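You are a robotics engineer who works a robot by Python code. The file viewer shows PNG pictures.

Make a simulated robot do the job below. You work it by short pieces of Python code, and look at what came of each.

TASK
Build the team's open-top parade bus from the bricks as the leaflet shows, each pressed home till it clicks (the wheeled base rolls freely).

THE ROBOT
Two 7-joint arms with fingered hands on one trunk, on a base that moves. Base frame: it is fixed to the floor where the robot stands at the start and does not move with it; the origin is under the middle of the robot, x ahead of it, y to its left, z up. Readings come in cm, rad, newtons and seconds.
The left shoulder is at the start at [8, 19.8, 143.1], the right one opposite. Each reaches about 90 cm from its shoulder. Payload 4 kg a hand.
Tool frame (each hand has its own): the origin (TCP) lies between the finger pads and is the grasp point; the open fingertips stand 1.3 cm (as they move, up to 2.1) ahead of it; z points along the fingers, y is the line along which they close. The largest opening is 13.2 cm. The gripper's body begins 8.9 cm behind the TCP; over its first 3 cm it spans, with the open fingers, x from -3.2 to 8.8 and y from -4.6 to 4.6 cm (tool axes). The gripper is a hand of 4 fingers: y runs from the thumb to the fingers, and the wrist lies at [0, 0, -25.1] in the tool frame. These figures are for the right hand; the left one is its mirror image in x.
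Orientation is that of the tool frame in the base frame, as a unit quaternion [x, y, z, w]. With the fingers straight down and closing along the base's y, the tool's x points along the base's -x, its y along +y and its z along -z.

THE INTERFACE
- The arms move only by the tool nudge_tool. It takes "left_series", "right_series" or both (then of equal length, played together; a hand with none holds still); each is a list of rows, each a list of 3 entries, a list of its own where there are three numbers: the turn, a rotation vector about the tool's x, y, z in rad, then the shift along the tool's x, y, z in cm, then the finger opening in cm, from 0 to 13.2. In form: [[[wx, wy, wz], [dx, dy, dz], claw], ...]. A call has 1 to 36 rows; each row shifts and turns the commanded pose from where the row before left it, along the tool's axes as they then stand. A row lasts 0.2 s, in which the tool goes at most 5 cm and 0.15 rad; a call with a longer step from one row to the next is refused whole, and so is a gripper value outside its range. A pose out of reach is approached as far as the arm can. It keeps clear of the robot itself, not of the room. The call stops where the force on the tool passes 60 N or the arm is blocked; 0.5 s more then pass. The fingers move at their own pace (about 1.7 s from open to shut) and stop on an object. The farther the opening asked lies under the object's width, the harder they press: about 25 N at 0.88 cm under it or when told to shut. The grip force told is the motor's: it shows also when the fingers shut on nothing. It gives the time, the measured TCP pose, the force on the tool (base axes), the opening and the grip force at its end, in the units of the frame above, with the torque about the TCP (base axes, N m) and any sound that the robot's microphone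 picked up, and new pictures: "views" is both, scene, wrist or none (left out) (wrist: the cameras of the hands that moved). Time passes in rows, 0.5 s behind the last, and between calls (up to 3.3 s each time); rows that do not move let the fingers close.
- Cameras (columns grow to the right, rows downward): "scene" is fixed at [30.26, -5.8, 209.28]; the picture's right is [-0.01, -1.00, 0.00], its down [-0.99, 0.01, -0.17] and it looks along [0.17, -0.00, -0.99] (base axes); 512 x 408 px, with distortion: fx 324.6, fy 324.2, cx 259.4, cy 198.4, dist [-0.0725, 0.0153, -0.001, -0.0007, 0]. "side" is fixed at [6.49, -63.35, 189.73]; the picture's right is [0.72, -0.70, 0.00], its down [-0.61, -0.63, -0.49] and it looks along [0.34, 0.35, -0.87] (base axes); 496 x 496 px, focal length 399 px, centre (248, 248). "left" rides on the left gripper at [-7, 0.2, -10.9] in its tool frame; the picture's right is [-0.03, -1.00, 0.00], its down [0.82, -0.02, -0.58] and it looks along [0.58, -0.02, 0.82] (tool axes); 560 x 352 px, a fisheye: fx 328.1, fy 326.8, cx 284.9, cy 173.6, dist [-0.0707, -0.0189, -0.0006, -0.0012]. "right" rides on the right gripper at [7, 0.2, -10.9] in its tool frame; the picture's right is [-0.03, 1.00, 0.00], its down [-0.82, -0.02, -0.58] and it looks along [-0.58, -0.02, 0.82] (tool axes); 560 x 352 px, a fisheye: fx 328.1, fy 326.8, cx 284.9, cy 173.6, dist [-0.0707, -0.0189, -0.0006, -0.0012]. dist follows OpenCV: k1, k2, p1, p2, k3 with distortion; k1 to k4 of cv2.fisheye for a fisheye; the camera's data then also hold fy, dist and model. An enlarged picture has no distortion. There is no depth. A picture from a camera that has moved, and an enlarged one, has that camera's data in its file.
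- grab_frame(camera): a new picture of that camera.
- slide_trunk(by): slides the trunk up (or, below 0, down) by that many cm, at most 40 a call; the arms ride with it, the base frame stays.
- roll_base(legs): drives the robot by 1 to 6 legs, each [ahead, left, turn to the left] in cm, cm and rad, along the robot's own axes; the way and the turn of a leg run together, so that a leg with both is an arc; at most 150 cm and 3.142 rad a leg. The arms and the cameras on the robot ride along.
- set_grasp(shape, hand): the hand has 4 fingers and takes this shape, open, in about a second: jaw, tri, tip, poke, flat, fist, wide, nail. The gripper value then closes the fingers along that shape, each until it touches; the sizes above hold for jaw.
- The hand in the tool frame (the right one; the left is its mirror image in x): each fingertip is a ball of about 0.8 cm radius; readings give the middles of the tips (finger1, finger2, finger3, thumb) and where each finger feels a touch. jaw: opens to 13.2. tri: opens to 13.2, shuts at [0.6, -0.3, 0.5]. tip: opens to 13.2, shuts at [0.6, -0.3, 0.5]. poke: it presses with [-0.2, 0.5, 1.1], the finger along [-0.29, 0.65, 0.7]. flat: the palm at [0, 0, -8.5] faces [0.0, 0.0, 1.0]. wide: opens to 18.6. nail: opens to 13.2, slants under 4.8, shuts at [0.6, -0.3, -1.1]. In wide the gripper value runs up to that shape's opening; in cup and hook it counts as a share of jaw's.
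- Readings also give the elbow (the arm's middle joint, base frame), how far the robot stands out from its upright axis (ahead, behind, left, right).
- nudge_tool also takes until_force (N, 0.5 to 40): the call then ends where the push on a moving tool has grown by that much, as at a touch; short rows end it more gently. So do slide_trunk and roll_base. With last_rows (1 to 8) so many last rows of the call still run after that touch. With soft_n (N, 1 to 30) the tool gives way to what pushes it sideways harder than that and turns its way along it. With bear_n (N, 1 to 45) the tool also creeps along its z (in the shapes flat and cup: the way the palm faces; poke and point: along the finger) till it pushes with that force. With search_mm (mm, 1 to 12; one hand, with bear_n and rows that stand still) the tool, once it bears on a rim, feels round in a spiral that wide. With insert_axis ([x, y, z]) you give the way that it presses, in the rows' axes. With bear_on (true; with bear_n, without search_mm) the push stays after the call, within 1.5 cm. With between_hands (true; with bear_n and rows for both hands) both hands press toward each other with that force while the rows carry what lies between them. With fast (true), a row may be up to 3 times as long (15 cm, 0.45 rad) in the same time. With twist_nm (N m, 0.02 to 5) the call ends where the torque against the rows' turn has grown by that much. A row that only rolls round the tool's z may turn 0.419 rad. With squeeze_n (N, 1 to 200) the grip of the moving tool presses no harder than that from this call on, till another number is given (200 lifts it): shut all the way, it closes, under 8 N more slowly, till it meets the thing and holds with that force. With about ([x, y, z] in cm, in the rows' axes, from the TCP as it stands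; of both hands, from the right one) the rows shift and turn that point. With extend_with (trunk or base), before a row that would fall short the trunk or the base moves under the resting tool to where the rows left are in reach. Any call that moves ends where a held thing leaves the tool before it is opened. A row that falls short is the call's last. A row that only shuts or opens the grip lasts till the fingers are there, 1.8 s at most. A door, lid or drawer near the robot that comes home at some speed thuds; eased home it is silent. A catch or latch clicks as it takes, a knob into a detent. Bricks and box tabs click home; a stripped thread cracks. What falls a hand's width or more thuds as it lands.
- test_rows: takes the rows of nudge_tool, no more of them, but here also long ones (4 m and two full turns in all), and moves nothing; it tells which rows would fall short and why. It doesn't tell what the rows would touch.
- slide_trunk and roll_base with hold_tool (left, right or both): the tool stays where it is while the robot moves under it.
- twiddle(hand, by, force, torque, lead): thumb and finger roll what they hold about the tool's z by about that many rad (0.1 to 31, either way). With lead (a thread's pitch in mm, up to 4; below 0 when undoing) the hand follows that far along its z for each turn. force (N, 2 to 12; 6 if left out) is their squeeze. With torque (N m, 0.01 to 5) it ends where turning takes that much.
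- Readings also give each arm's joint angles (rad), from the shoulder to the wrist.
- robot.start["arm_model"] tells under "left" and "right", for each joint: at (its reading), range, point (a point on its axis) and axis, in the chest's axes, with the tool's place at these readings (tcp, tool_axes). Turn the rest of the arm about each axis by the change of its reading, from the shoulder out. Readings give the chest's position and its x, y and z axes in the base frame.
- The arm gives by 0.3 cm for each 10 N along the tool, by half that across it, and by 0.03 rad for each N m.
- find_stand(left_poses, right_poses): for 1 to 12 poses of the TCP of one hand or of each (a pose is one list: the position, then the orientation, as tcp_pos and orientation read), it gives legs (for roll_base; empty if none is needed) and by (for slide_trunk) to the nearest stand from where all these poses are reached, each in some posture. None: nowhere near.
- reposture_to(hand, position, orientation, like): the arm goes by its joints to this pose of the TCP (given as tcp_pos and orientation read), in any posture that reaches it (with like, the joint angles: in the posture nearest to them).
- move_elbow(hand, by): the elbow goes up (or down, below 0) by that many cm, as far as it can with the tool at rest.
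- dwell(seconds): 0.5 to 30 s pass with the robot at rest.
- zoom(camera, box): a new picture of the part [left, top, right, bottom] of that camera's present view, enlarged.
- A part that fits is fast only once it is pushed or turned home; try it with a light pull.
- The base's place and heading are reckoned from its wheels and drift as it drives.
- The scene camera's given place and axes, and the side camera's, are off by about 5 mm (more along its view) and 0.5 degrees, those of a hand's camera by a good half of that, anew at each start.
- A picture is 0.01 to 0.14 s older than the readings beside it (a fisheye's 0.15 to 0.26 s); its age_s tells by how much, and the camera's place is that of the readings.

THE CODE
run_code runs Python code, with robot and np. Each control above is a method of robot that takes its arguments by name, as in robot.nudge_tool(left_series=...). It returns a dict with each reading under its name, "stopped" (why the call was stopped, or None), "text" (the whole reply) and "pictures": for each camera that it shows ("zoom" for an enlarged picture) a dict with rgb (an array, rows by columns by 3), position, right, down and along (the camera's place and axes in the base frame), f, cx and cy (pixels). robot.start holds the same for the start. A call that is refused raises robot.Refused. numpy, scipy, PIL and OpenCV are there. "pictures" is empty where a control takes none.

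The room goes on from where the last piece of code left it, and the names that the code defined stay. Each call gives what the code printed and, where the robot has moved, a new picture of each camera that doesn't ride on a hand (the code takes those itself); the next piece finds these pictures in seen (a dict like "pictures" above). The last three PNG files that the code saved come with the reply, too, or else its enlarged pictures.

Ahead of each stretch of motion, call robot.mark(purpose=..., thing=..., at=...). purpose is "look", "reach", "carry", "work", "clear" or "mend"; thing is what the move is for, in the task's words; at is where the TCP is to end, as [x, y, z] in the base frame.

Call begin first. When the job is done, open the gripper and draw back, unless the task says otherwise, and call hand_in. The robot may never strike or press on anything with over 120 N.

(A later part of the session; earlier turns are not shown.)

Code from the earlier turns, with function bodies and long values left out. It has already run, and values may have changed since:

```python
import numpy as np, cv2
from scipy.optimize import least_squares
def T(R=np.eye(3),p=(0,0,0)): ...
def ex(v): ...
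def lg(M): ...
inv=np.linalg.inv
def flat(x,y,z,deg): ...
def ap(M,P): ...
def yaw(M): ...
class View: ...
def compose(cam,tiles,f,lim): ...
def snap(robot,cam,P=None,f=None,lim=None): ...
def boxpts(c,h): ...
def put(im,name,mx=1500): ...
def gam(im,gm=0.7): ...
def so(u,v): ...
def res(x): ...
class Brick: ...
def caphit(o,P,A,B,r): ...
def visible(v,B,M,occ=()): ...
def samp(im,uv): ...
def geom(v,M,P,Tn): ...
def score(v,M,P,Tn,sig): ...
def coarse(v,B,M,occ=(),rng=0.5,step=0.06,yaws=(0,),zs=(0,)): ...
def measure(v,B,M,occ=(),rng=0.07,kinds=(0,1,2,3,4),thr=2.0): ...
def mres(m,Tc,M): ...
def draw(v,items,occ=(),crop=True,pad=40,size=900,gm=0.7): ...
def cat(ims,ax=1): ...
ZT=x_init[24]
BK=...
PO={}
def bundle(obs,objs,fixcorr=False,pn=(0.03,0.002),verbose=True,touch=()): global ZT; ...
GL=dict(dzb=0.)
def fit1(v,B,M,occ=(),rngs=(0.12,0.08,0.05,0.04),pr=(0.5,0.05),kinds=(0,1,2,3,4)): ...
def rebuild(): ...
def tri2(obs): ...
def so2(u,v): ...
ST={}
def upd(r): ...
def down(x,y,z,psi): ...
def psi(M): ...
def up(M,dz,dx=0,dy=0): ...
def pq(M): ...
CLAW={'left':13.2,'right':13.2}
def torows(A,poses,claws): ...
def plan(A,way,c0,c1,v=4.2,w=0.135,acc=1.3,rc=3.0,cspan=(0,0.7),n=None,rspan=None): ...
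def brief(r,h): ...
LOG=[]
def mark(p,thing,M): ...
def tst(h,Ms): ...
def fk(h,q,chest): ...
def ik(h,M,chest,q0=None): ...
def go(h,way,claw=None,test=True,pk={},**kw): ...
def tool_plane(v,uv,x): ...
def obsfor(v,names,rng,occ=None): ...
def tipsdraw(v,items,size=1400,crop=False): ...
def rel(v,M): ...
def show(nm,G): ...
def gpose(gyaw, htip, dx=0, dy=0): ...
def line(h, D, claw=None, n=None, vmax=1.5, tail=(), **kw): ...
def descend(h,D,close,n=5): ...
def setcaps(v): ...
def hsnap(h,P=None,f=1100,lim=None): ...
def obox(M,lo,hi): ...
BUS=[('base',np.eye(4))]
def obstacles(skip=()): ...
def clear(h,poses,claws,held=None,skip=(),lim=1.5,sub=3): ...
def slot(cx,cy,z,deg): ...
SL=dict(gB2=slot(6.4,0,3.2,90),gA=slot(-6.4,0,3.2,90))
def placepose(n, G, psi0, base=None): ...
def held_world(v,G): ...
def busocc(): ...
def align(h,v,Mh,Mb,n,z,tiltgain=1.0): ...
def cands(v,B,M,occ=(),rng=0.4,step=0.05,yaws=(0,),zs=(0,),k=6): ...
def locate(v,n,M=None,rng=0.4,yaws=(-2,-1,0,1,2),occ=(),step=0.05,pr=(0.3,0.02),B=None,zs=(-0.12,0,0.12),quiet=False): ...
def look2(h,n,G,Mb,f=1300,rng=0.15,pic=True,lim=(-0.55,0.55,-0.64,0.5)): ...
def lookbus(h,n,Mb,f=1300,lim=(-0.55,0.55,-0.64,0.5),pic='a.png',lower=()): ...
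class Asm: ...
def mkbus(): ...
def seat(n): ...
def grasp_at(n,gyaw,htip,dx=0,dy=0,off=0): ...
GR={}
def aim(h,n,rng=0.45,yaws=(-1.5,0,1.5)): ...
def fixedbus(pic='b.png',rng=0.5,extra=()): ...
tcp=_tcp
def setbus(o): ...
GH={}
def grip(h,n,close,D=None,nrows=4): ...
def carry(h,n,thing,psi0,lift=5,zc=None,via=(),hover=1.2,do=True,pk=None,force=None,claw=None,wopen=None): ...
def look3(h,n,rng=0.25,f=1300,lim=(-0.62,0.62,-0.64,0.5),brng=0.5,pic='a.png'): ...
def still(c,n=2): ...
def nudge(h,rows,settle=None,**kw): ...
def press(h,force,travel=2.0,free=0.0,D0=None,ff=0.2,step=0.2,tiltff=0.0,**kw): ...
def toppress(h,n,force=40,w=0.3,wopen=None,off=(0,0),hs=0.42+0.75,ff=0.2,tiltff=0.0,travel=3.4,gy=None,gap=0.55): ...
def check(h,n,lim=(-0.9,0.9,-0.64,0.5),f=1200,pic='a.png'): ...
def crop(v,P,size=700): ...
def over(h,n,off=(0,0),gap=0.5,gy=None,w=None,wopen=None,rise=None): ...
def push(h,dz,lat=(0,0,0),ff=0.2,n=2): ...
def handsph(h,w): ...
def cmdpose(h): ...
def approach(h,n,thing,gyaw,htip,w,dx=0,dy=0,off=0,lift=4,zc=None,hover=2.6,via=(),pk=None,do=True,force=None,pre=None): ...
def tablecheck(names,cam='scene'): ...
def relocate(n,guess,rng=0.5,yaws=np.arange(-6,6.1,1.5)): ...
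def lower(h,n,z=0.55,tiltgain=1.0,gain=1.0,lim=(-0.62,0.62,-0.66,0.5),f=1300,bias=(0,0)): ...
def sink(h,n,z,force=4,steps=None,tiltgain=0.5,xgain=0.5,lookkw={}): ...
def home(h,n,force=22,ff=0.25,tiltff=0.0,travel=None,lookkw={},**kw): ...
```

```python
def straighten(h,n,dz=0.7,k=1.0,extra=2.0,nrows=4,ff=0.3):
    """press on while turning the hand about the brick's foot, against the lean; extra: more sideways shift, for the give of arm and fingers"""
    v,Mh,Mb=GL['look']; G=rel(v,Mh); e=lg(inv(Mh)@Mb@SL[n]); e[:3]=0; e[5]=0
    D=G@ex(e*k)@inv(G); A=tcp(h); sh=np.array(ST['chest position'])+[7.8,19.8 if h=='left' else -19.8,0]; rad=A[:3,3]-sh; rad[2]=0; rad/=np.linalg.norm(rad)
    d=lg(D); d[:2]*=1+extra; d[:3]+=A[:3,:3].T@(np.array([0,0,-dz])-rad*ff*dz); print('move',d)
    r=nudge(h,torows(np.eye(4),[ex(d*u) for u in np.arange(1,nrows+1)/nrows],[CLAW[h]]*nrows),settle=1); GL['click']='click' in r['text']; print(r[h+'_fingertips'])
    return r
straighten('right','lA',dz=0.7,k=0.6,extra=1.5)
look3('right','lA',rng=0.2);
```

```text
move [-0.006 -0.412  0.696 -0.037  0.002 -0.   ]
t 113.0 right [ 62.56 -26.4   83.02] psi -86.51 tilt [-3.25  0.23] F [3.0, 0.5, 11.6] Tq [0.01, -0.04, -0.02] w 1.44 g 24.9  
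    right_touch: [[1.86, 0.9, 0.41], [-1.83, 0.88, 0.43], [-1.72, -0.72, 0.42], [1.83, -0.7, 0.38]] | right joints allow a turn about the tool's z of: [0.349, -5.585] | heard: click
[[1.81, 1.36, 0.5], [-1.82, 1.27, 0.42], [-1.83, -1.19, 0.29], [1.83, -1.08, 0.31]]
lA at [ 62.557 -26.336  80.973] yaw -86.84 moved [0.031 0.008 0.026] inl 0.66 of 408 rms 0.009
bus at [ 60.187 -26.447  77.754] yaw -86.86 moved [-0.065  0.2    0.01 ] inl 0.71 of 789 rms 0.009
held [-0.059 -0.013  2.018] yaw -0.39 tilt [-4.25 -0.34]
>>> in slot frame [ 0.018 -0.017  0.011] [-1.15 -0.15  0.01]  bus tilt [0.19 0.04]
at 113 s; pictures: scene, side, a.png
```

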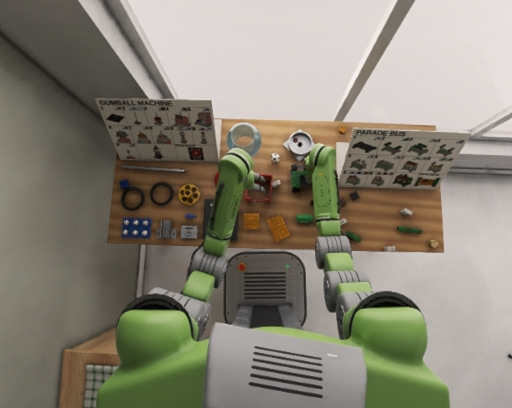

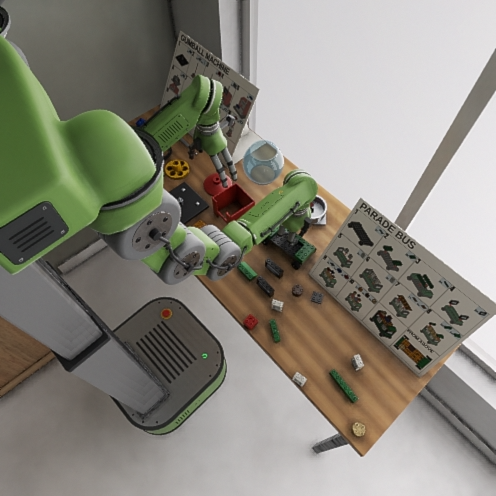

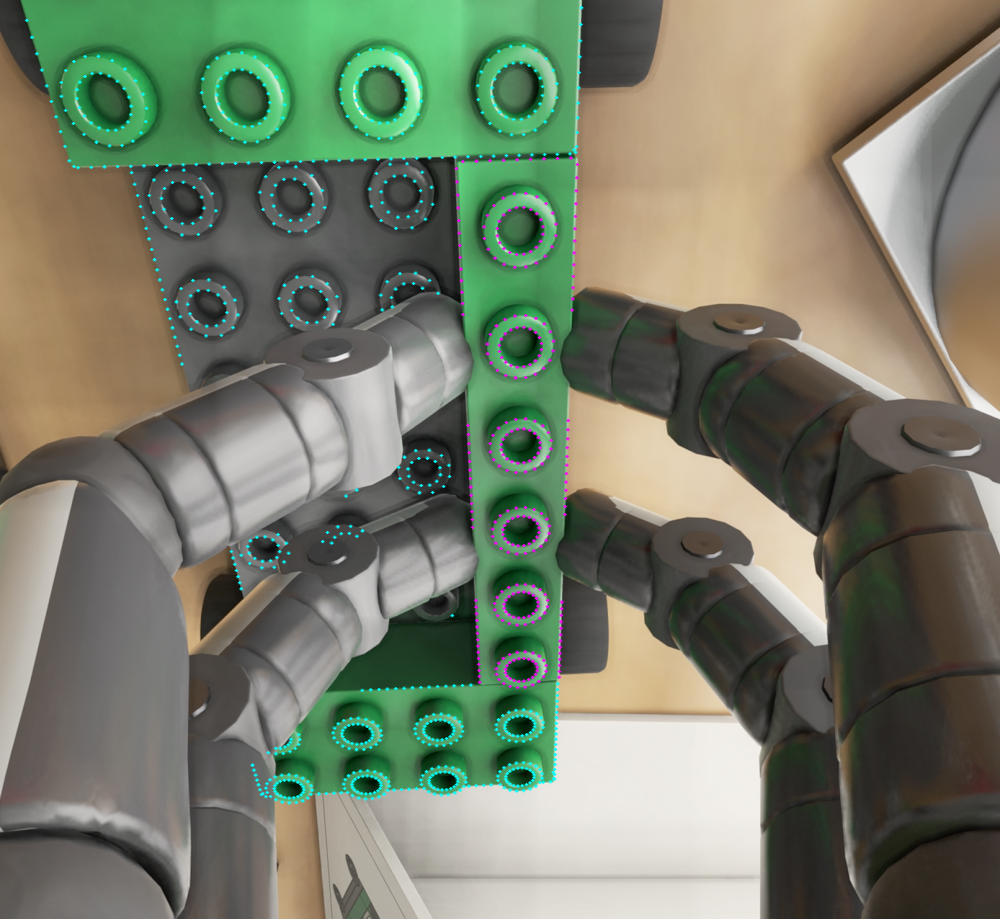

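```python
def done(n):
    Mb=GL['look'][2]; PO['base']=flat(Mb[0,3],Mb[1,3],ZT,yaw(Mb)); seat(n)
def unload_rows(h,pre):
    A=tcp(h); C=cmdpose(h); F=np.array(ST[h+'_contact_force'])
    if np.linalg.norm(F[:2])>1.5: C=T(p=[-0.04*F[0],-0.04*F[1],0])@C
    rows=torows(C,[A],[CLAW[h]]) if np.linalg.norm(C[:3,3]-A[:3,3])>0.05 else []
    if pre: rows+=[[[0,0,0],[0,0,0],pre]]
    return rows
def approach(h,n,thing,gyaw,htip,w,dx=0,dy=0,off=0,lift=4,zc=None,hover=2.6,via=(),pk=None,do=True,force=None,pre=None):
    GR[n]=gpose(gyaw,htip,dx,dy)@T(p=[off,0,0]); Mg=PO[n]@GR[n]; A=tcp(h); hov=up(Mg,hover); A1=up(A,lift)
    zc=zc or max(A1[2,3],hov[2,3]+2)
    way=[A1]+list(via)+[[hov[0,3],hov[1,3],max(zc,hov[2,3]+1.5)],hov]
    pk=dict(dict(cspan=(0.3,0.75)),**(pk or {})); plan.force=force
    ps,cl=plan(A,way,pre or CLAW[h],w,**pk); k=next(i for i,p in enumerate(ps) if p[2,3]>A[2,3]+0.3) if lift>0.5 else 0
    print('rows',len(ps),'psi',round(psi(Mg)),'way',clear(h,ps[k:],cl[k:],lim=1.0)); print('at grasp',clear(h,[hov,Mg],[w,w],skip=(n,),lim=1.0))
    r0=unload_rows(h,pre); rows=torows(A,ps,cl)
    t=robot.test_rows(**{h+'_series':r0+rows})['text']
    if not t.startswith('every row'): print(t); return
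    if not do: return
    if pre:
        mark('clear',GL['thing'],A); r=nudge(h,r0,settle=0); assert not r['stopped']; r0=[]
    GL['thing']=thing; mark('reach',thing,Mg); r=nudge(h,r0+rows); assert not r['stopped']
    return aim(h,n)
done('lA')
approach('right','lB','green 1x6 brick',0,1.85,2.8,lift=4.5,zc=87.5,via=[[52,-35,88]],pre=2.8,do=False)
```

```text
rows 17 psi -99 way {'bus:base^': (0.59, 0, 0), 'bus:lA': (0.59, 0, 0), 'bus:lA^': (0.9, 0, 0)}
at grasp {'w3': (0.48, 1, 38), 'w3^': (0.54, 1, 38)}
at 113 s; pictures: scene, side
```

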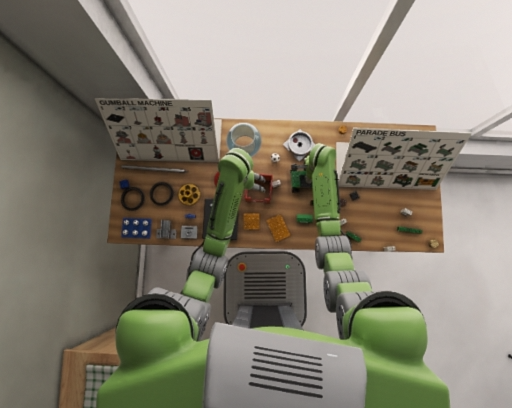

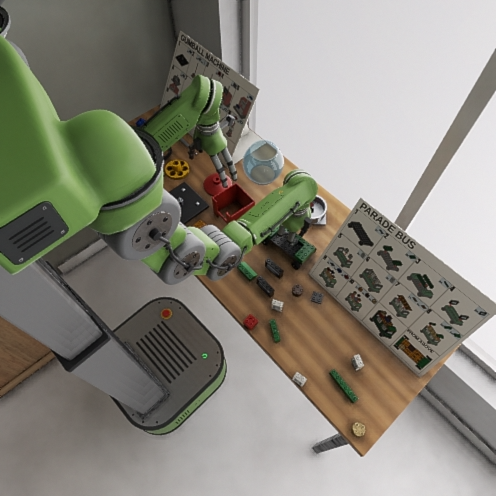

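```python
approach('right','lB','green 1x6 brick',0,1.85,2.8,lift=4.5,zc=87.5,via=[[52,-35,88]],pre=2.8)
o=fixedbus(); setbus(o)
```

```text
rows 17 psi -99 way {'bus:base^': (0.59, 0, 0), 'bus:lA': (0.59, 0, 0), 'bus:lA^': (0.9, 0, 0)}
at grasp {'w3': (0.48, 1, 38), 'w3^': (0.54, 1, 38)}
t 114.7 right [ 62.41 -26.29  82.73] psi -86.51 tilt [-2.52  0.17] F [0.0, -0.1, 0.3] Tq [-0.01, 0.0, -0.01] w 2.83 g 0.0  
    right joints allow a turn about the tool's z of: [0.349, -5.585]
t 119.2 right [ 39.04 -66.6   82.69] psi -98.92 tilt [0.73 0.02] F [-0.2, 0.3, 0.4] Tq [-0.01, -0.04, 0.02] w 2.66 g 0.0  
    left_mean force: [0.08, -0.2, -0.07] | right_mean force: [0.16, -0.23, 0.03] | right joints allow a turn about the tool's z of: [1.222, -4.712] | heard: pop
lB at [ 39.14  -66.222  77.694] yaw -98.96 moved [ 0.126  0.357 -0.049] inl 0.71 of 415 rms 0.009
brick [0.353 0.172 4.922] yaw -0.09 tilt [ 0.03 -0.13]
to go [ 0.359  0.171  2.572 -0.    -0.002  0.002]
bus at [ 60.179 -26.677  77.88 ] yaw -86.15 moved [-0.008 -0.23   0.136] inl 0.76 of 1979 rms 0.021
bus at [ 60.195 -26.687  77.717] yaw -86.15 moved [ 0.008 -0.24  -0.026] inl 0.73 of 1975 rms 0.020
bus [ 60.204 -26.703 -86.298  -0.016]
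at 119 s; pictures: scene, side, a.png, b.png
```

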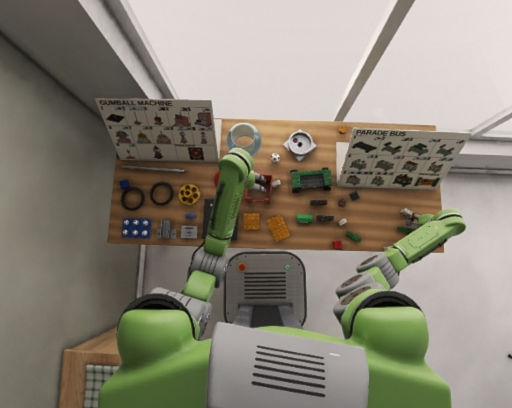

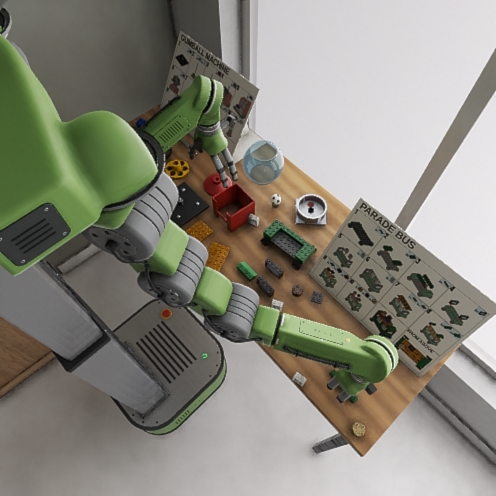

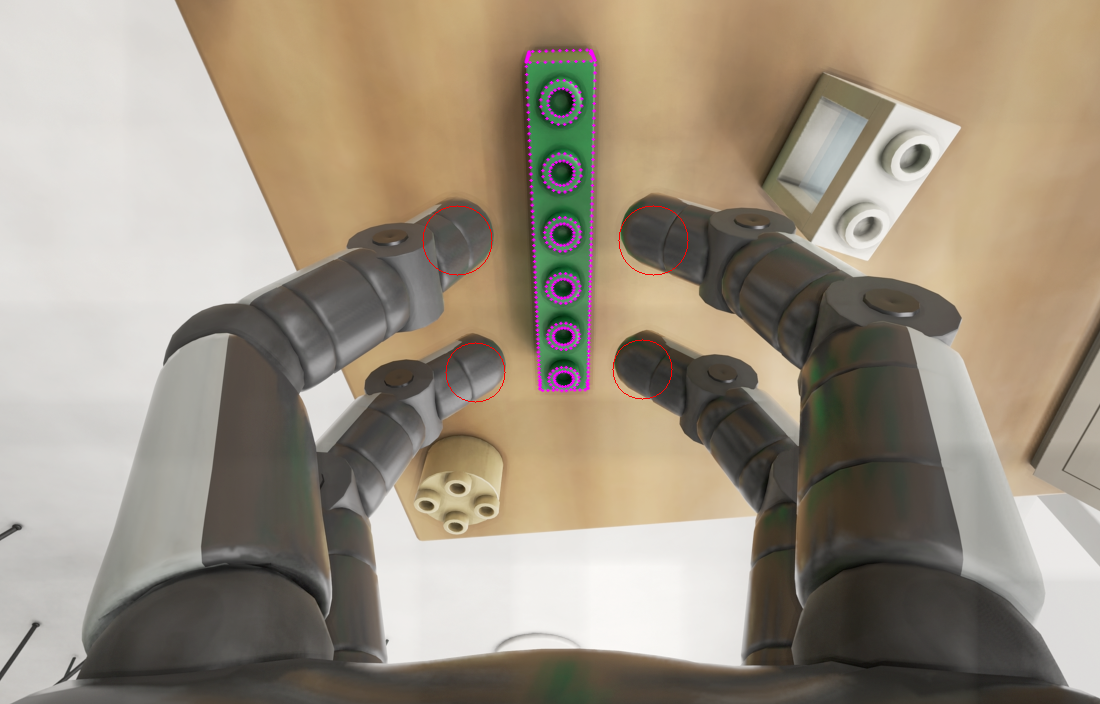

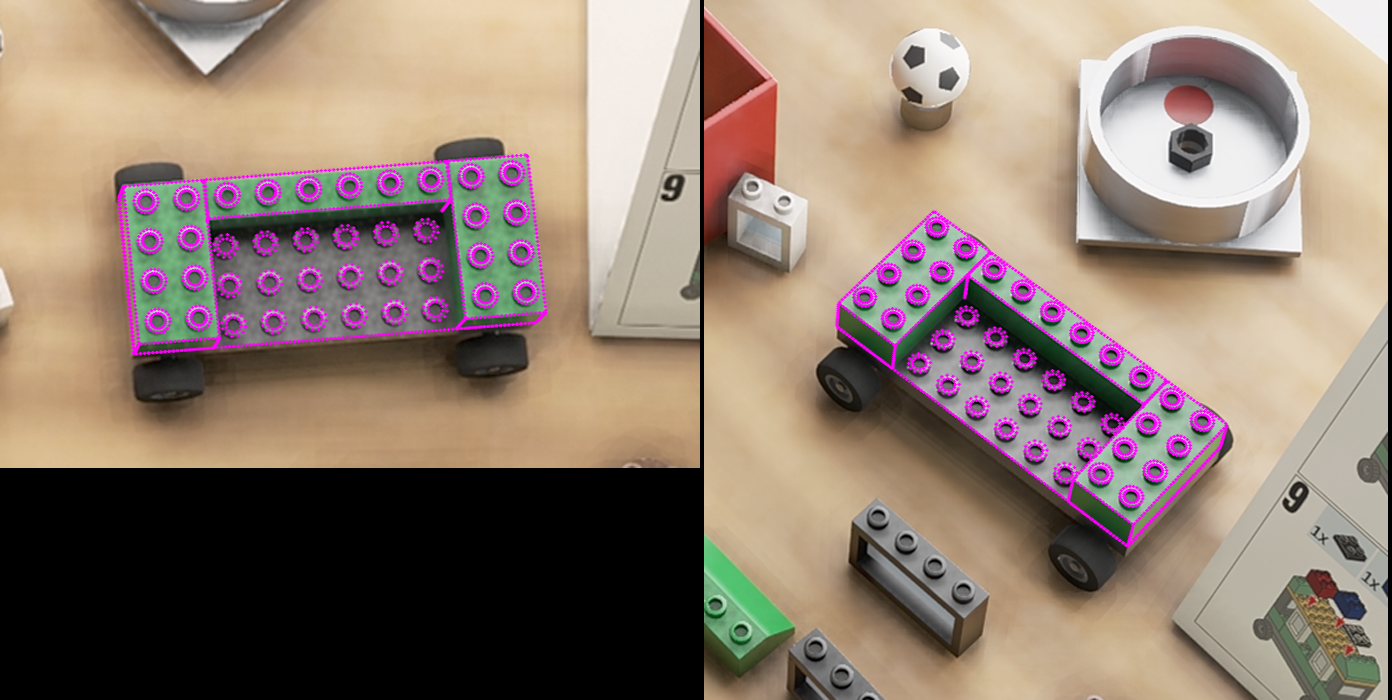

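```python
def audit(views,names=None,pic='a.png'):
    """each brick's pose against the base, all views together"""
    parts=[(n,L) for n,L in BUS]; out={}
    for n,L in parts:
        if names and n not in names and n!='base': continue
        ms=[]
        for v,Mv in views:
            occ=[(BK[k],Mv@Lk) for k,Lk in parts if k!=n]
            M,m=fit1(v,BK[n],Mv@L,occ,rngs=(0.14,0.1,0.07,0.05),pr=(0.2,0.05))
            if m is not None: ms.append((v,Mv,m))
        if not ms: print(n,'not seen'); continue
        s=least_squares(lambda x:np.concatenate([mres(m,v.pose(),Mv@L@ex(x)) for v,Mv,m in ms]+[x/np.array([.3]*3+[.1]*3)]),np.zeros(6))
        sd=np.sqrt(np.diag(inv(s.jac.T@s.jac))); out[n]=s.x
        print('%6s'%n,s.x[:3],np.degrees(s.x[3:]).round(2),' sd z %.3f'%sd[2],np.degrees(sd[3:5]).round(2),[round(m['n']/m['tot'],2) for v,Mv,m in ms])
    return out
audit([(v,PO['base']) for v,M,m in o])
P=ap(PO['base'],boxpts([0,0,3],[9,4,3]))
put(cat([crop(o[0][0],P,900),crop(o[1][0],P,900)]),'a.png',1800)
print([l for l in LOG[-1].split('\n') if 'heard' in l])
```

```text
base [-0.     0.018 -0.025] [0.05 0.05 0.01]  sd z 0.017 [0.38 0.29] [np.float64(0.86), np.float64(0.8)]
   gB2 [ 0.007 -0.022 -0.022] [-0.3   0.08 -0.02]  sd z 0.015 [0.38 0.24] [np.float64(0.81), np.float64(0.81)]
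    gA [-0.02  -0.003 -0.016] [ 0.33  0.13 -0.08]  sd z 0.015 [0.41 0.25] [np.float64(0.86), np.float64(0.81)]
    lA [-0.011 -0.137  0.002] [-1.98  0.28  0.16]  sd z 0.017 [0.62 0.36] [np.float64(0.91), np.float64(0.88)]
['heard: pop']
at 119 s; pictures: a.png
```

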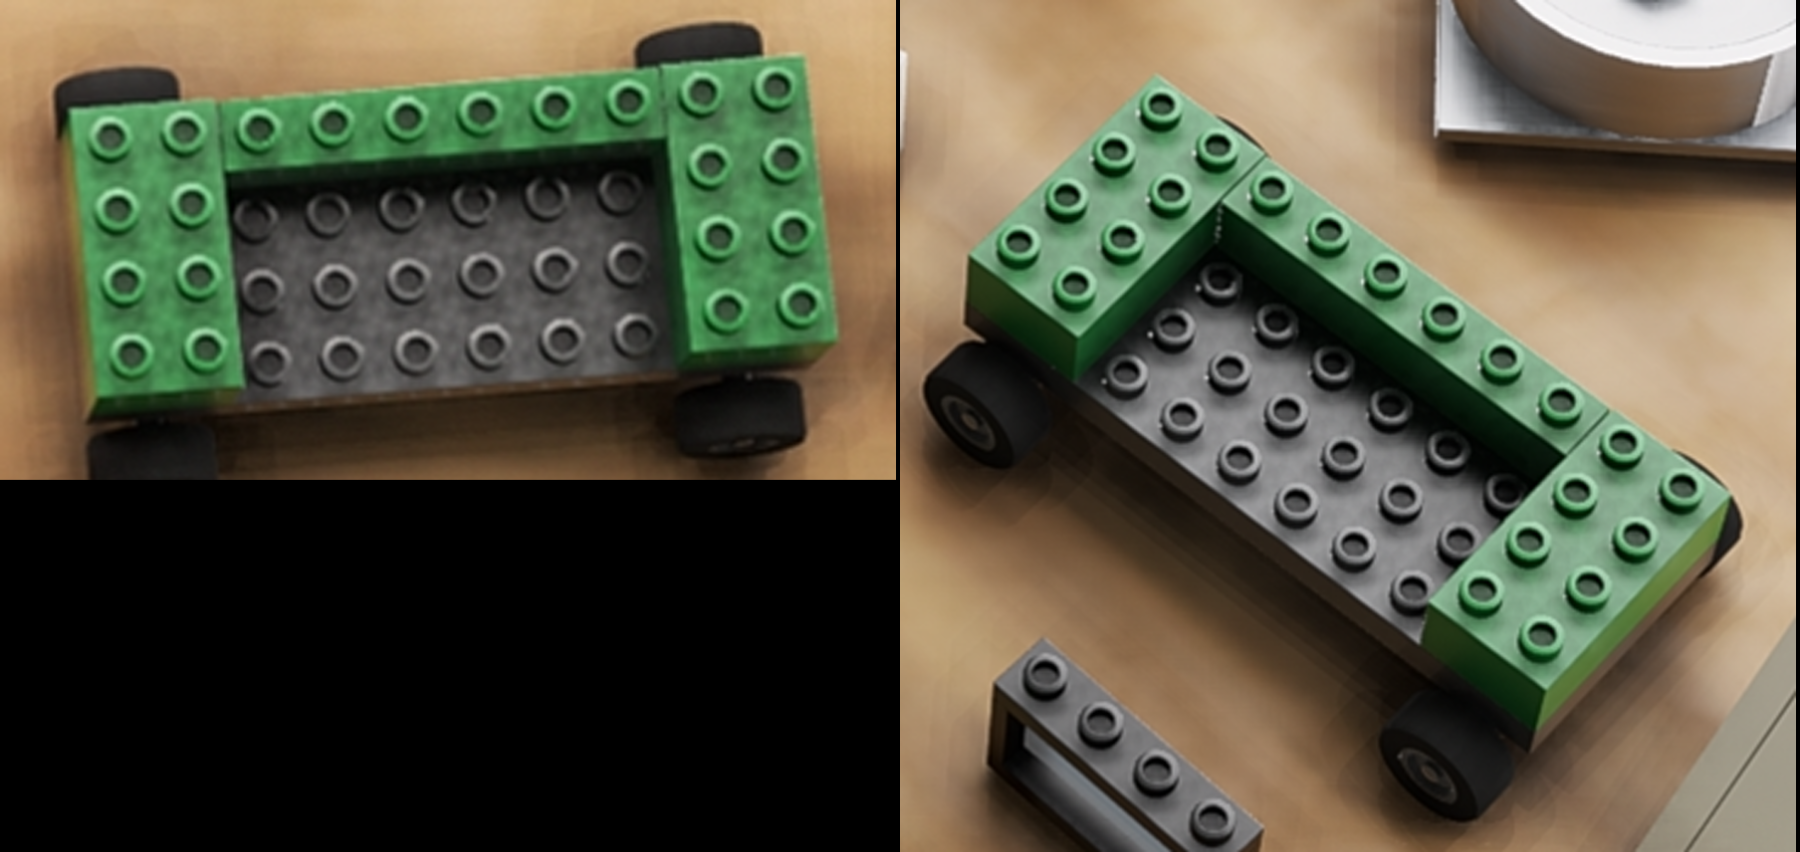

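```python
v=grip('right','lB',0.4)
assert 2.1<GH['lB'][2,3]<2.55
GL['w']=1.5
carry('right','lB','green 1x6 brick',-87,lift=7,zc=88.5,via=[[51,-34,88.8]],hover=2.9);
```

```text
t 121.9 right [ 39.23 -66.08  80.17] psi -98.92 tilt [0.66 0.11] F [0.3, 0.2, 0.0] Tq [0.02, -0.02, 0.02] w 1.12 g 21.2  
    left_mean force: [-0.07, -0.07, 0.1] | right_mean force: [0.13, -0.03, 0.01] | right_touch: [[1.79, 0.9, 0.54], [-1.78, 0.81, 0.52], [-1.83, -0.71, 0.43], [1.79, -0.71, 0.43]] | right joints allow a turn about the tool's z of: [1.222, -4.712]
[[1.79, 1.27, 0.49], [-1.86, 1.3, 0.52], [-1.85, -1.17, 0.42], [1.89, -1.21, 0.39]]
lB at [ 39.098 -66.419  77.894] yaw -99.40 moved [ 0.041 -0.162  0.053] inl 0.76 of 369 rms 0.008
held [-0.153  0.065  2.296] yaw -0.50 tilt [-0.75 -0.42]
rows 16 psi -86 way {'bus:gB2^': (0.66, 14, 82), 'bus:gA^': (0.66, 14, 58), 'bus:gB2': (0.98, 14, 80), 'bus:gA': (0.98, 14, 56)}
at seat {'bus:lA^': (0.27, 1, 14), 'bus:base^': (0.37, 1, 11), 'bus:lA': (0.46, 1, 13), 'bus:base': (0.79, 1, 11)}
t 126.2 right [ 57.75 -26.73  85.93] psi -86.03 tilt [-0.66  0.3 ] F [0.6, 0.1, -0.1] Tq [-0.01, 0.04, 0.0] w 1.12 g 22.1  
    left_mean force: [-0.09, 0.29, 0.07] | right_mean force: [0.07, 0.27, -0.17] | right_touch: [[1.75, 0.98, 0.49], [-1.81, 0.82, 0.57], [-1.82, -0.65, 0.47], [1.8, -0.66, 0.37]] | right joints allow a turn about the tool's z of: [0.524, -5.411]
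[[1.79, 1.27, 0.49], [-1.86, 1.3, 0.52], [-1.85, -1.17, 0.42], [1.89, -1.21, 0.39]]
lB at [ 57.803 -26.949  83.614] yaw -86.60 moved [ 0.011 -0.014  0.01 ] inl 0.80 of 369 rms 0.007
bus at [ 60.126 -26.627  77.68 ] yaw -86.20 moved [-0.078  0.076 -0.064] inl 0.59 of 676 rms 0.011
held [-0.168  0.076  2.285] yaw -0.60 tilt [-0.45 -0.47]
>>> in slot frame [0.206 0.053 2.73 ] [ 0.32  0.3  -0.4 ]  bus tilt [-0.08 -0.38]
at 126 s; pictures: scene, side, a.png
```

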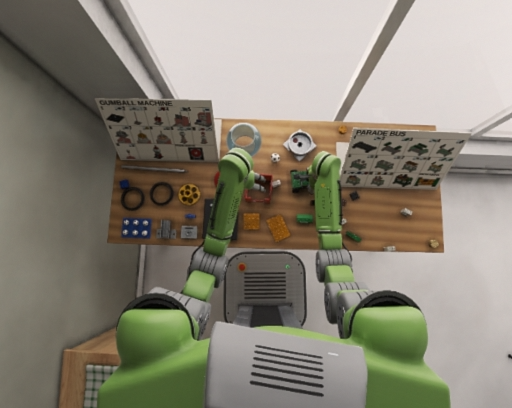

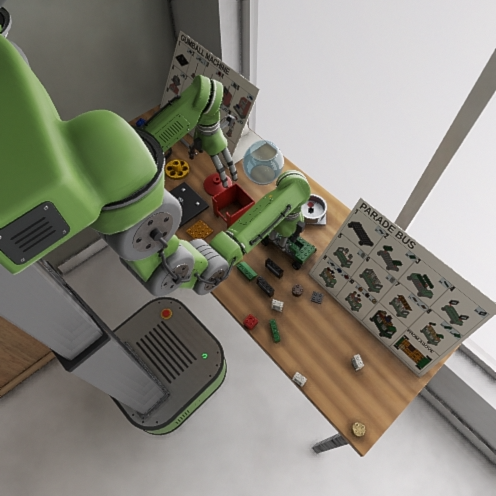

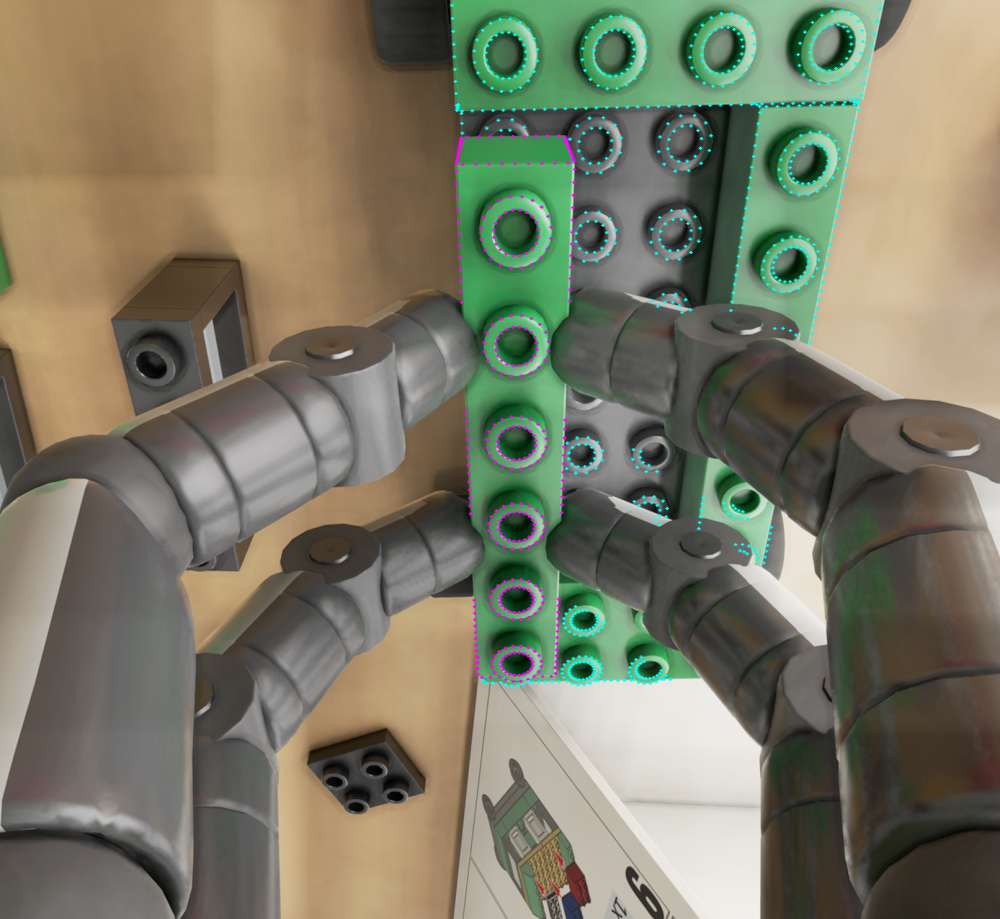

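```python
def mkbus(skip=()): BK['bus']=Asm([(BK[n],L) for n,L in BUS],use=[i for i,(n,L) in enumerate(BUS) if n not in skip])
mkbus(skip=('lA',))
v,Mh,Mb=GL['look']; Mb,m=locate(v,'bus',Mb,occ=[(BK['lB'],Mh)],rng=0.1,yaws=(0,)); GL['look']=(v,Mh,Mb); print(lg(inv(Mb@SL['lB'])@Mh))
M,m=fit1(v,BK['lA'],Mb@SL['lA'],[(BK['lB'],Mh),(BK['gA'],Mb@SL['gA']),(BK['gB2'],Mb@SL['gB2'])],rngs=(0.12,0.1,0.07,0.05,0.04),pr=(0.2,0.1)); E=inv(Mb@SL['lA'])@M; print('lA',E[:3,3],np.degrees(lg(E)[3:]),'top',ap(E,[0,0,1.92]),m['n']/m['tot'])
lower('right','lB',z=2.12,tiltgain=0.6);
```

```text
bus at [ 60.104 -26.553  77.772] yaw -86.14 moved [-0.022  0.074  0.092] inl 0.73 of 497 rms 0.009
[ 0.219  0.051  2.632  0.009 -0.005 -0.008]
lA [ 0.136  0.054 -0.148] [ 1.603 -1.778 -0.548] top [0.077 0.    1.771] 0.6229927602329092
move [ 0.21  -0.049  0.511  0.005  0.003 -0.008]
t 127.3 right [ 57.67 -26.53  85.47] psi -85.38 tilt [-0.01  0.32] F [0.0, 0.0, 0.0] Tq [0.02, 0.0, 0.02] w 1.12 g 22.1  
    left_mean force: [0.09, -0.2, -0.51] | right_mean force: [0.19, -0.22, -0.13] | right_touch: [[1.81, 0.96, 0.48], [-1.84, 0.74, 0.39], [-1.81, -0.68, 0.44], [1.79, -0.73, 0.4]] | right joints allow a turn about the tool's z of: [0.524, -5.411]
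lB at [ 57.641 -26.78   83.04 ] yaw -86.12 moved [ 0.002 -0.001 -0.001] inl 0.80 of 369 rms 0.007
bus at [ 60.107 -26.547  77.753] yaw -86.17 moved [-0.096  0.156  0.01 ] inl 0.73 of 555 rms 0.009
held [-0.169  0.078  2.286] yaw -0.61 tilt [-0.41 -0.47]
>>> in slot frame [ 0.059 -0.094  2.079] [-0.15 -0.13  0.05]  bus tilt [-0.19  0.09]
at 127 s; pictures: scene, side, a.png
```

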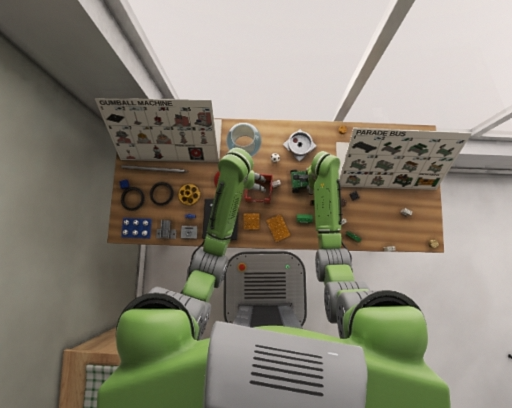

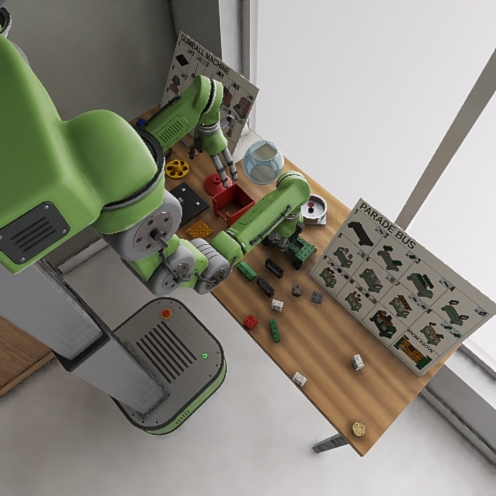

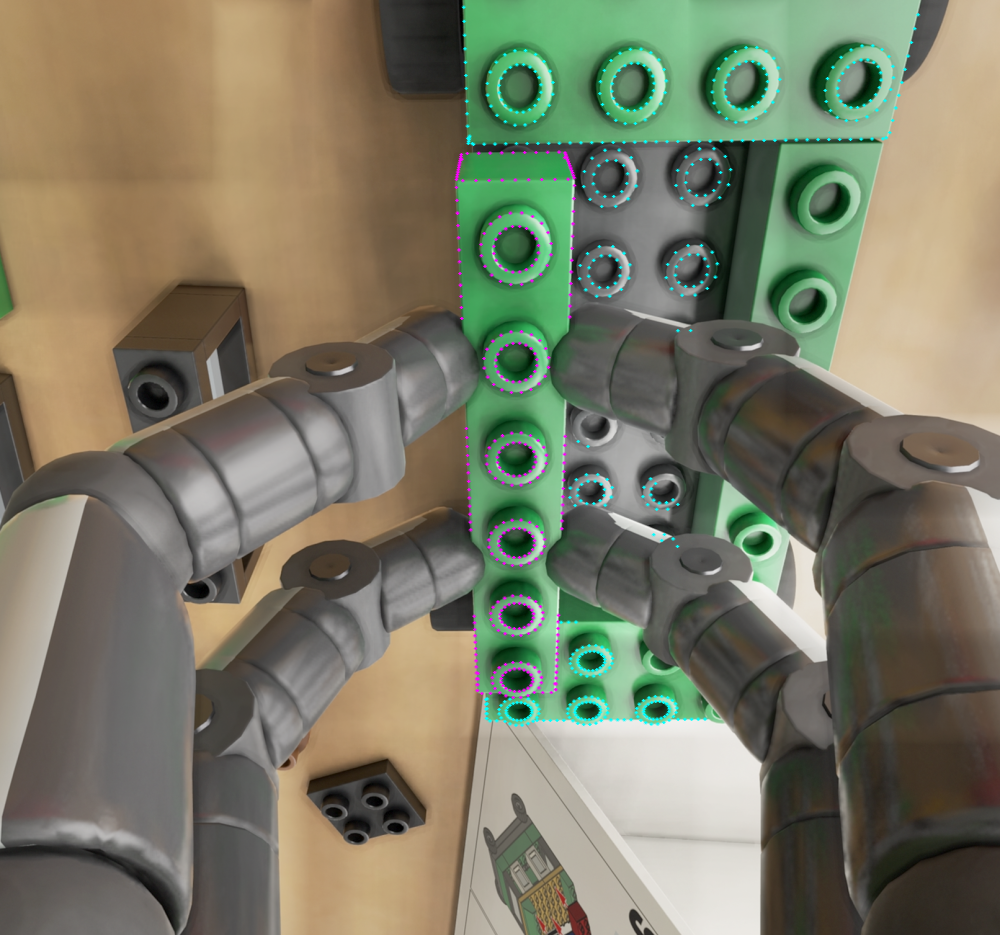

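```python
def sink(h,n,z,force=4,steps=None,tiltgain=0.5,xgain=0.5,first=False,lookkw={}):
    v,Mh,Mb=GL['look']; G=rel(v,Mh); Tg=rel(v,Mb@SL[n]@T(p=[0,0,z])); e=lg(inv(G)@Tg); e[3:5]*=tiltgain; e[0]*=xgain
    k=steps or max(2,int(abs(e[2])/0.25)); ps=[G@ex(np.r_[e[0],0,-0.03,0,0,0])@inv(G)] if first else []
    for u in np.arange(1,k+1)/k:
        b=np.clip((u-0.2)/0.6,0,1); ps.append(G@ex(np.r_[e[0]*(1 if first else min(1,u*3)),e[1]*b,e[2]*u,e[3:]*b])@inv(G))
    r=nudge(h,torows(np.eye(4),ps,[CLAW[h]]*len(ps)),settle=2,until_force=force)
    return look3(h,n,rng=0.1,**lookkw)
sink('right','lB',0.56,xgain=0.9,first=True);
```

```text
t 129.3 right [ 57.83 -26.65  83.86] psi -85.54 tilt [-0.58  0.38] F [-0.5, -0.4, -0.7] Tq [-0.01, 0.01, -0.01] w 1.13 g 22.3  
    left_mean force: [0.13, 0.32, 0.1] | right_mean force: [0.12, -0.04, 0.29] | right_touch: [[1.86, 0.96, 0.41], [-1.81, 0.82, 0.41], [-1.79, -0.79, 0.36], [1.91, -0.69, 0.42]] | right joints allow a turn about the tool's z of: [0.524, -5.411]
lB at [ 57.704 -26.811  81.68 ] yaw -86.04 moved [-0.008 -0.003 -0.002] inl 0.76 of 368 rms 0.007
bus at [ 59.972 -26.598  77.845] yaw -86.20 moved [-0.232  0.106  0.101] inl 0.68 of 677 rms 0.010
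held [-0.172  0.07   2.288] yaw -0.56 tilt [-0.42 -0.47]
>>> in slot frame [0.062 0.115 0.63 ] [ 0.15 -0.09  0.17]  bus tilt [-0.13  0.02]
at 129 s; pictures: scene, side, a.png
```

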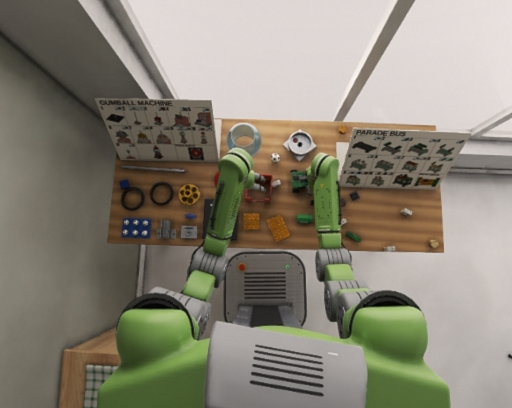

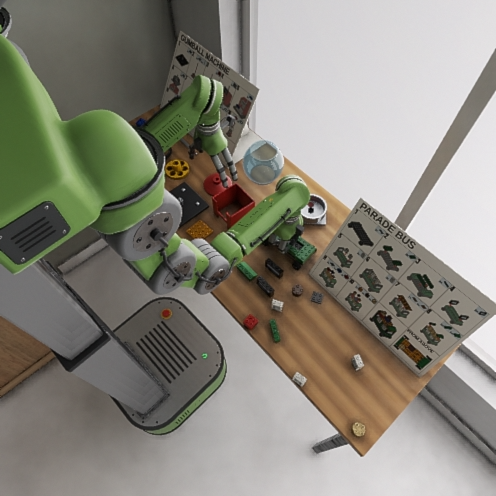

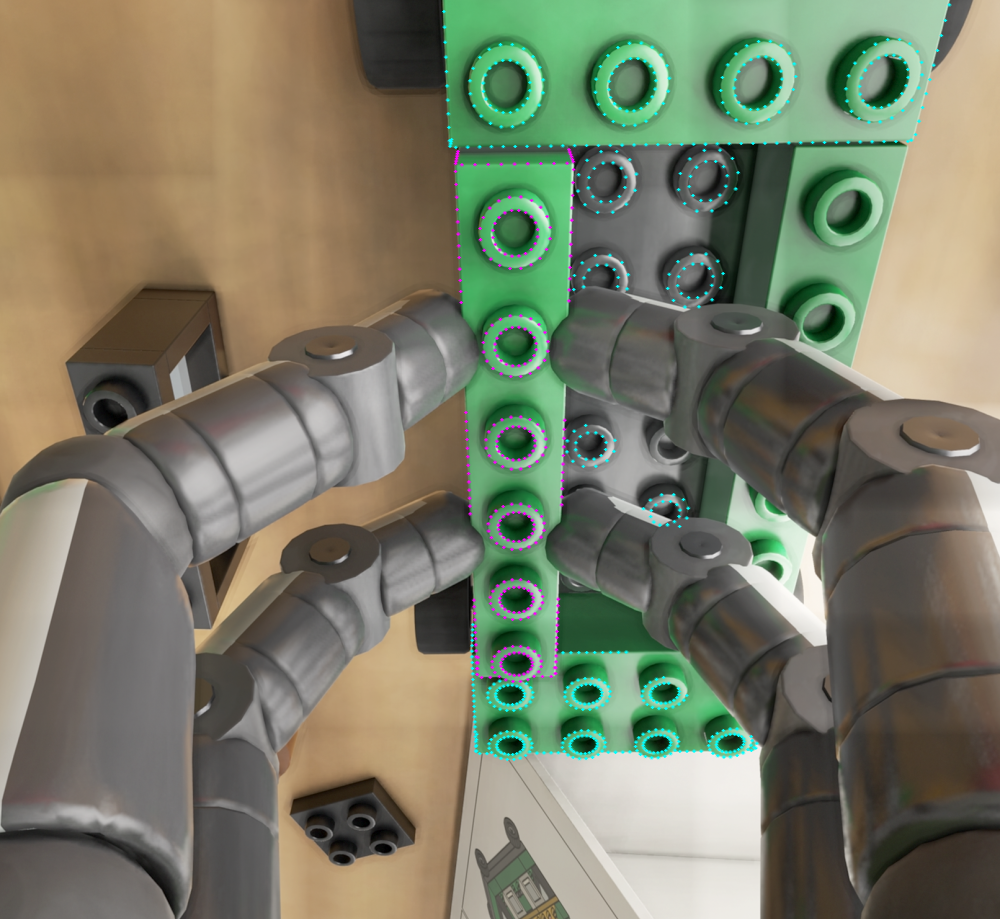

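```python
def home(h,n,force=22,ff=0.3,tiltff=0.0,travel=None,gain=0.85,lookkw={},**kw):
    v,Mh,Mb=GL['look']; G=rel(v,Mh); z=GL['E'][2]; e=lg(inv(G)@rel(v,Mb@SL[n])); e[:2]*=gain; e[2]=-min(0.06,max(0,z-0.48)); e[3:]*=0.5
    D0=G@ex(e)@inv(G) if z>0.4 else None
    mark('work',GL['thing'],up(tcp(h),-z))
    r=press(h,force,travel=travel or z+force*0.055+0.5,free=max(0,z-0.3),D0=D0,ff=ff,tiltff=tiltff,**kw)
    look3(h,n,rng=0.3,**lookkw); print('CLICK' if GL['click'] else 'no click')
home('right','lB',21,ff=0.33)
```

```text
t 132.1 right [ 57.64 -26.41  83.15] psi -85.62 tilt [-0.58  0.22] F [0.9, -0.1, 2.1] Tq [-0.06, 0.03, -0.01] w 1.24 g 24.8 STOP stopped in row 12 (right hand): the force on the tool changed by as much as was asked; the commanded pose now lies on the row's line, as far along as the tool got
    right_touch: [[1.77, 0.83, 0.35], [-1.81, 0.83, 0.39], [-1.79, -0.74, 0.34], [2.0, -0.65, 0.5]] | right joints allow a turn about the tool's z of: [0.524, -5.411] | heard: click | stopped in row 12 (right hand): the force on the tool changed by as much as was asked; the commanded pose now lies on the row's line, as far along as the tool got
[[1.8, 1.28, 0.4], [-1.84, 1.22, 0.42], [-1.85, -1.17, 0.42], [1.94, -1.06, 0.44]]
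lB at [ 57.551 -26.801  80.962] yaw -86.30 moved [-0.005  0.006  0.06 ] inl 0.73 of 366 rms 0.008
bus at [ 59.953 -26.627  77.773] yaw -86.29 moved [-0.251  0.077  0.03 ] inl 0.66 of 685 rms 0.010
held [-0.165  0.066  2.228] yaw -0.67 tilt [-0.61 -0.38]
>>> in slot frame [ 0.02  -0.017 -0.017] [ 0.32 -0.12 -0.01]  bus tilt [-0.15 -0.03]
CLICK
at 133 s; pictures: scene, side, a.png
```

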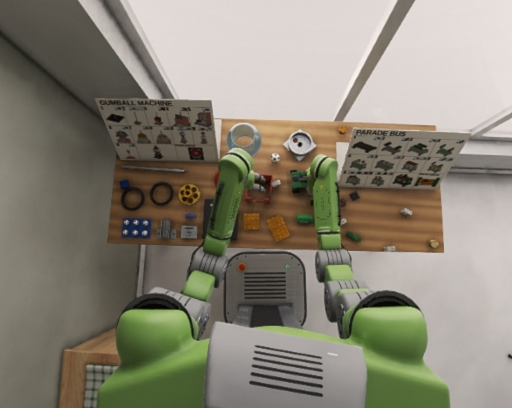

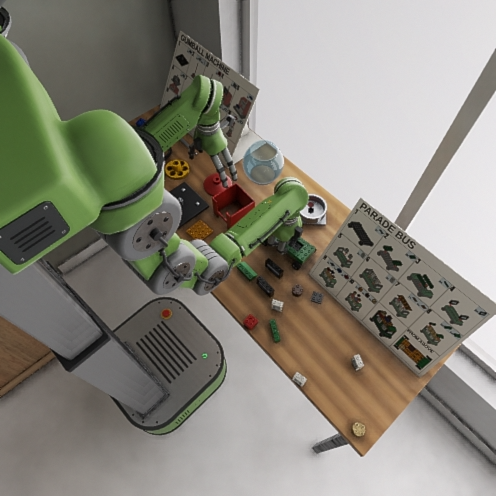

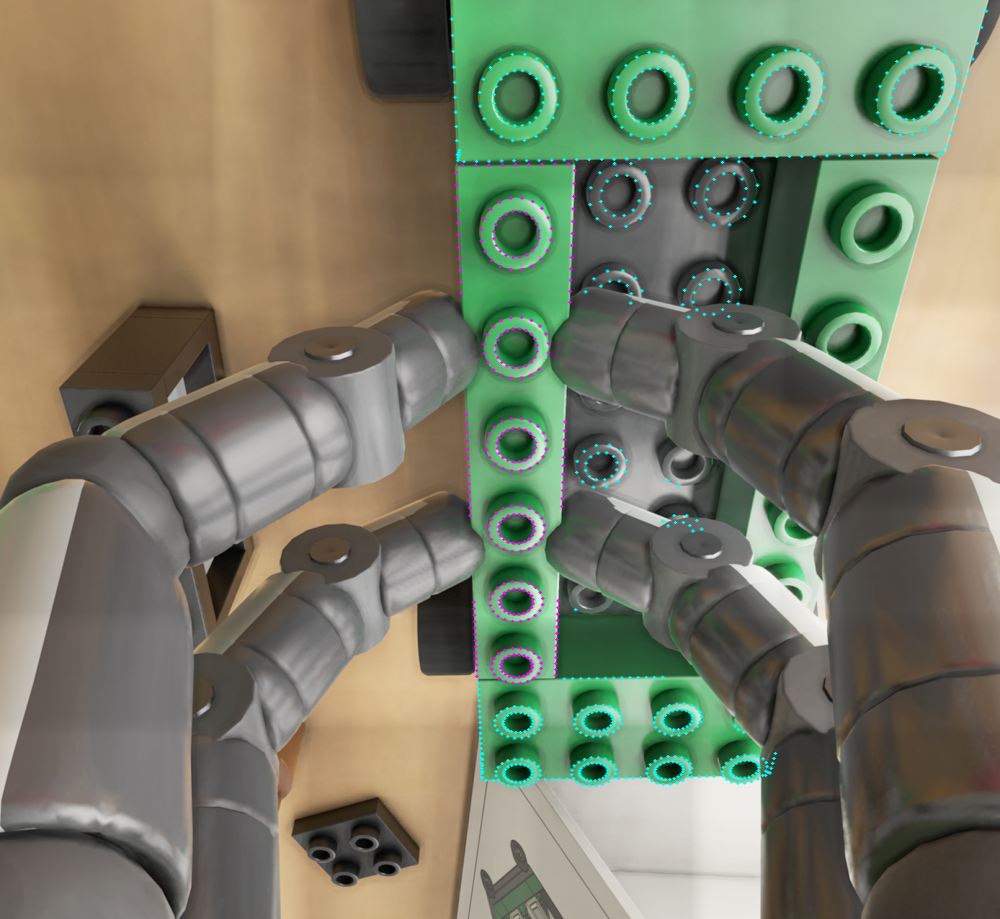

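```python
done('lB'); mkbus(skip=('lA',))
mark('clear','green 1x6 brick',up(tcp('right'),3))
r=nudge('right',unload_rows('right',2.5),settle=0); assert not r['stopped']
mark('mend','green 1x6 brick',ap(PO['base']@SL['lA'],[0,0,2.3]))
c=2.5; ps=[T(p=q) for q in ([0,0,-.5],[0,0,-1.6],[0,0,-2.6],[0,0.3,-3.0],[0,1.6,-3.1],[0,3.4,-3.1],[0,4.6,-2.9],[0,4.8,-2.5])]
r=nudge('right',torows(np.eye(4),ps,[c]*len(ps))); assert not r['stopped']
bus_all=BUS; BUS=[b for b in bus_all if b[0]!='lA']; mkbus(); check('right','lA',lim=(-0.62,0.62,-0.66,0.5),f=1300); BUS=bus_all
v,Mh,Mb=GL['look']; show('lA in tool',rel(v,Mh))
M,m=fit1(v,BK['lB'],Mb@SL['lB'],[(BK['gA'],Mb@SL['gA']),(BK['gB2'],Mb@SL['gB2'])],rngs=(0.1,0.07,0.05,0.04),pr=(0.02,0.02)); print('lB',lg(inv(Mb@SL['lB'])@M))
```

```text
t 133.8 right [ 57.62 -26.38  83.19] psi -85.54 tilt [-0.17  0.32] F [0.0, 0.3, 0.2] Tq [0.01, -0.01, 0.0] w 2.62 g 0.1  
    right joints allow a turn about the tool's z of: [0.524, -5.411]
t 135.9 right [ 62.36 -26.04  85.76] psi -85.54 tilt [-0.1  0.4] F [-0.5, -0.1, -0.3] Tq [0.02, 0.0, 0.01] w 2.61 g 0.0  
    left_mean force: [0.21, -0.26, -0.2] | right_mean force: [0.22, -0.35, 0.02] | right joints allow a turn about the tool's z of: [0.524, -5.411]
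bus at [ 60.037 -26.492  77.72 ] yaw -86.12 moved [ 0.083  0.134 -0.024] inl 0.71 of 917 rms 0.009
lA at [ 62.354 -26.409  80.858] yaw -86.02 moved [-0.076 -0.071 -0.063] inl 0.71 of 416 rms 0.008
>>> in slot frame [ 0.065 -0.081 -0.062] [-0.38 -0.74  0.09]
lA in tool [-0.332  0.032  4.854] yaw -0.46 tilt [-0.58 -0.95]
lB [ 0.018 -0.008 -0.012  0.006 -0.005  0.   ]
at 136 s; pictures: scene, side, a.png
```

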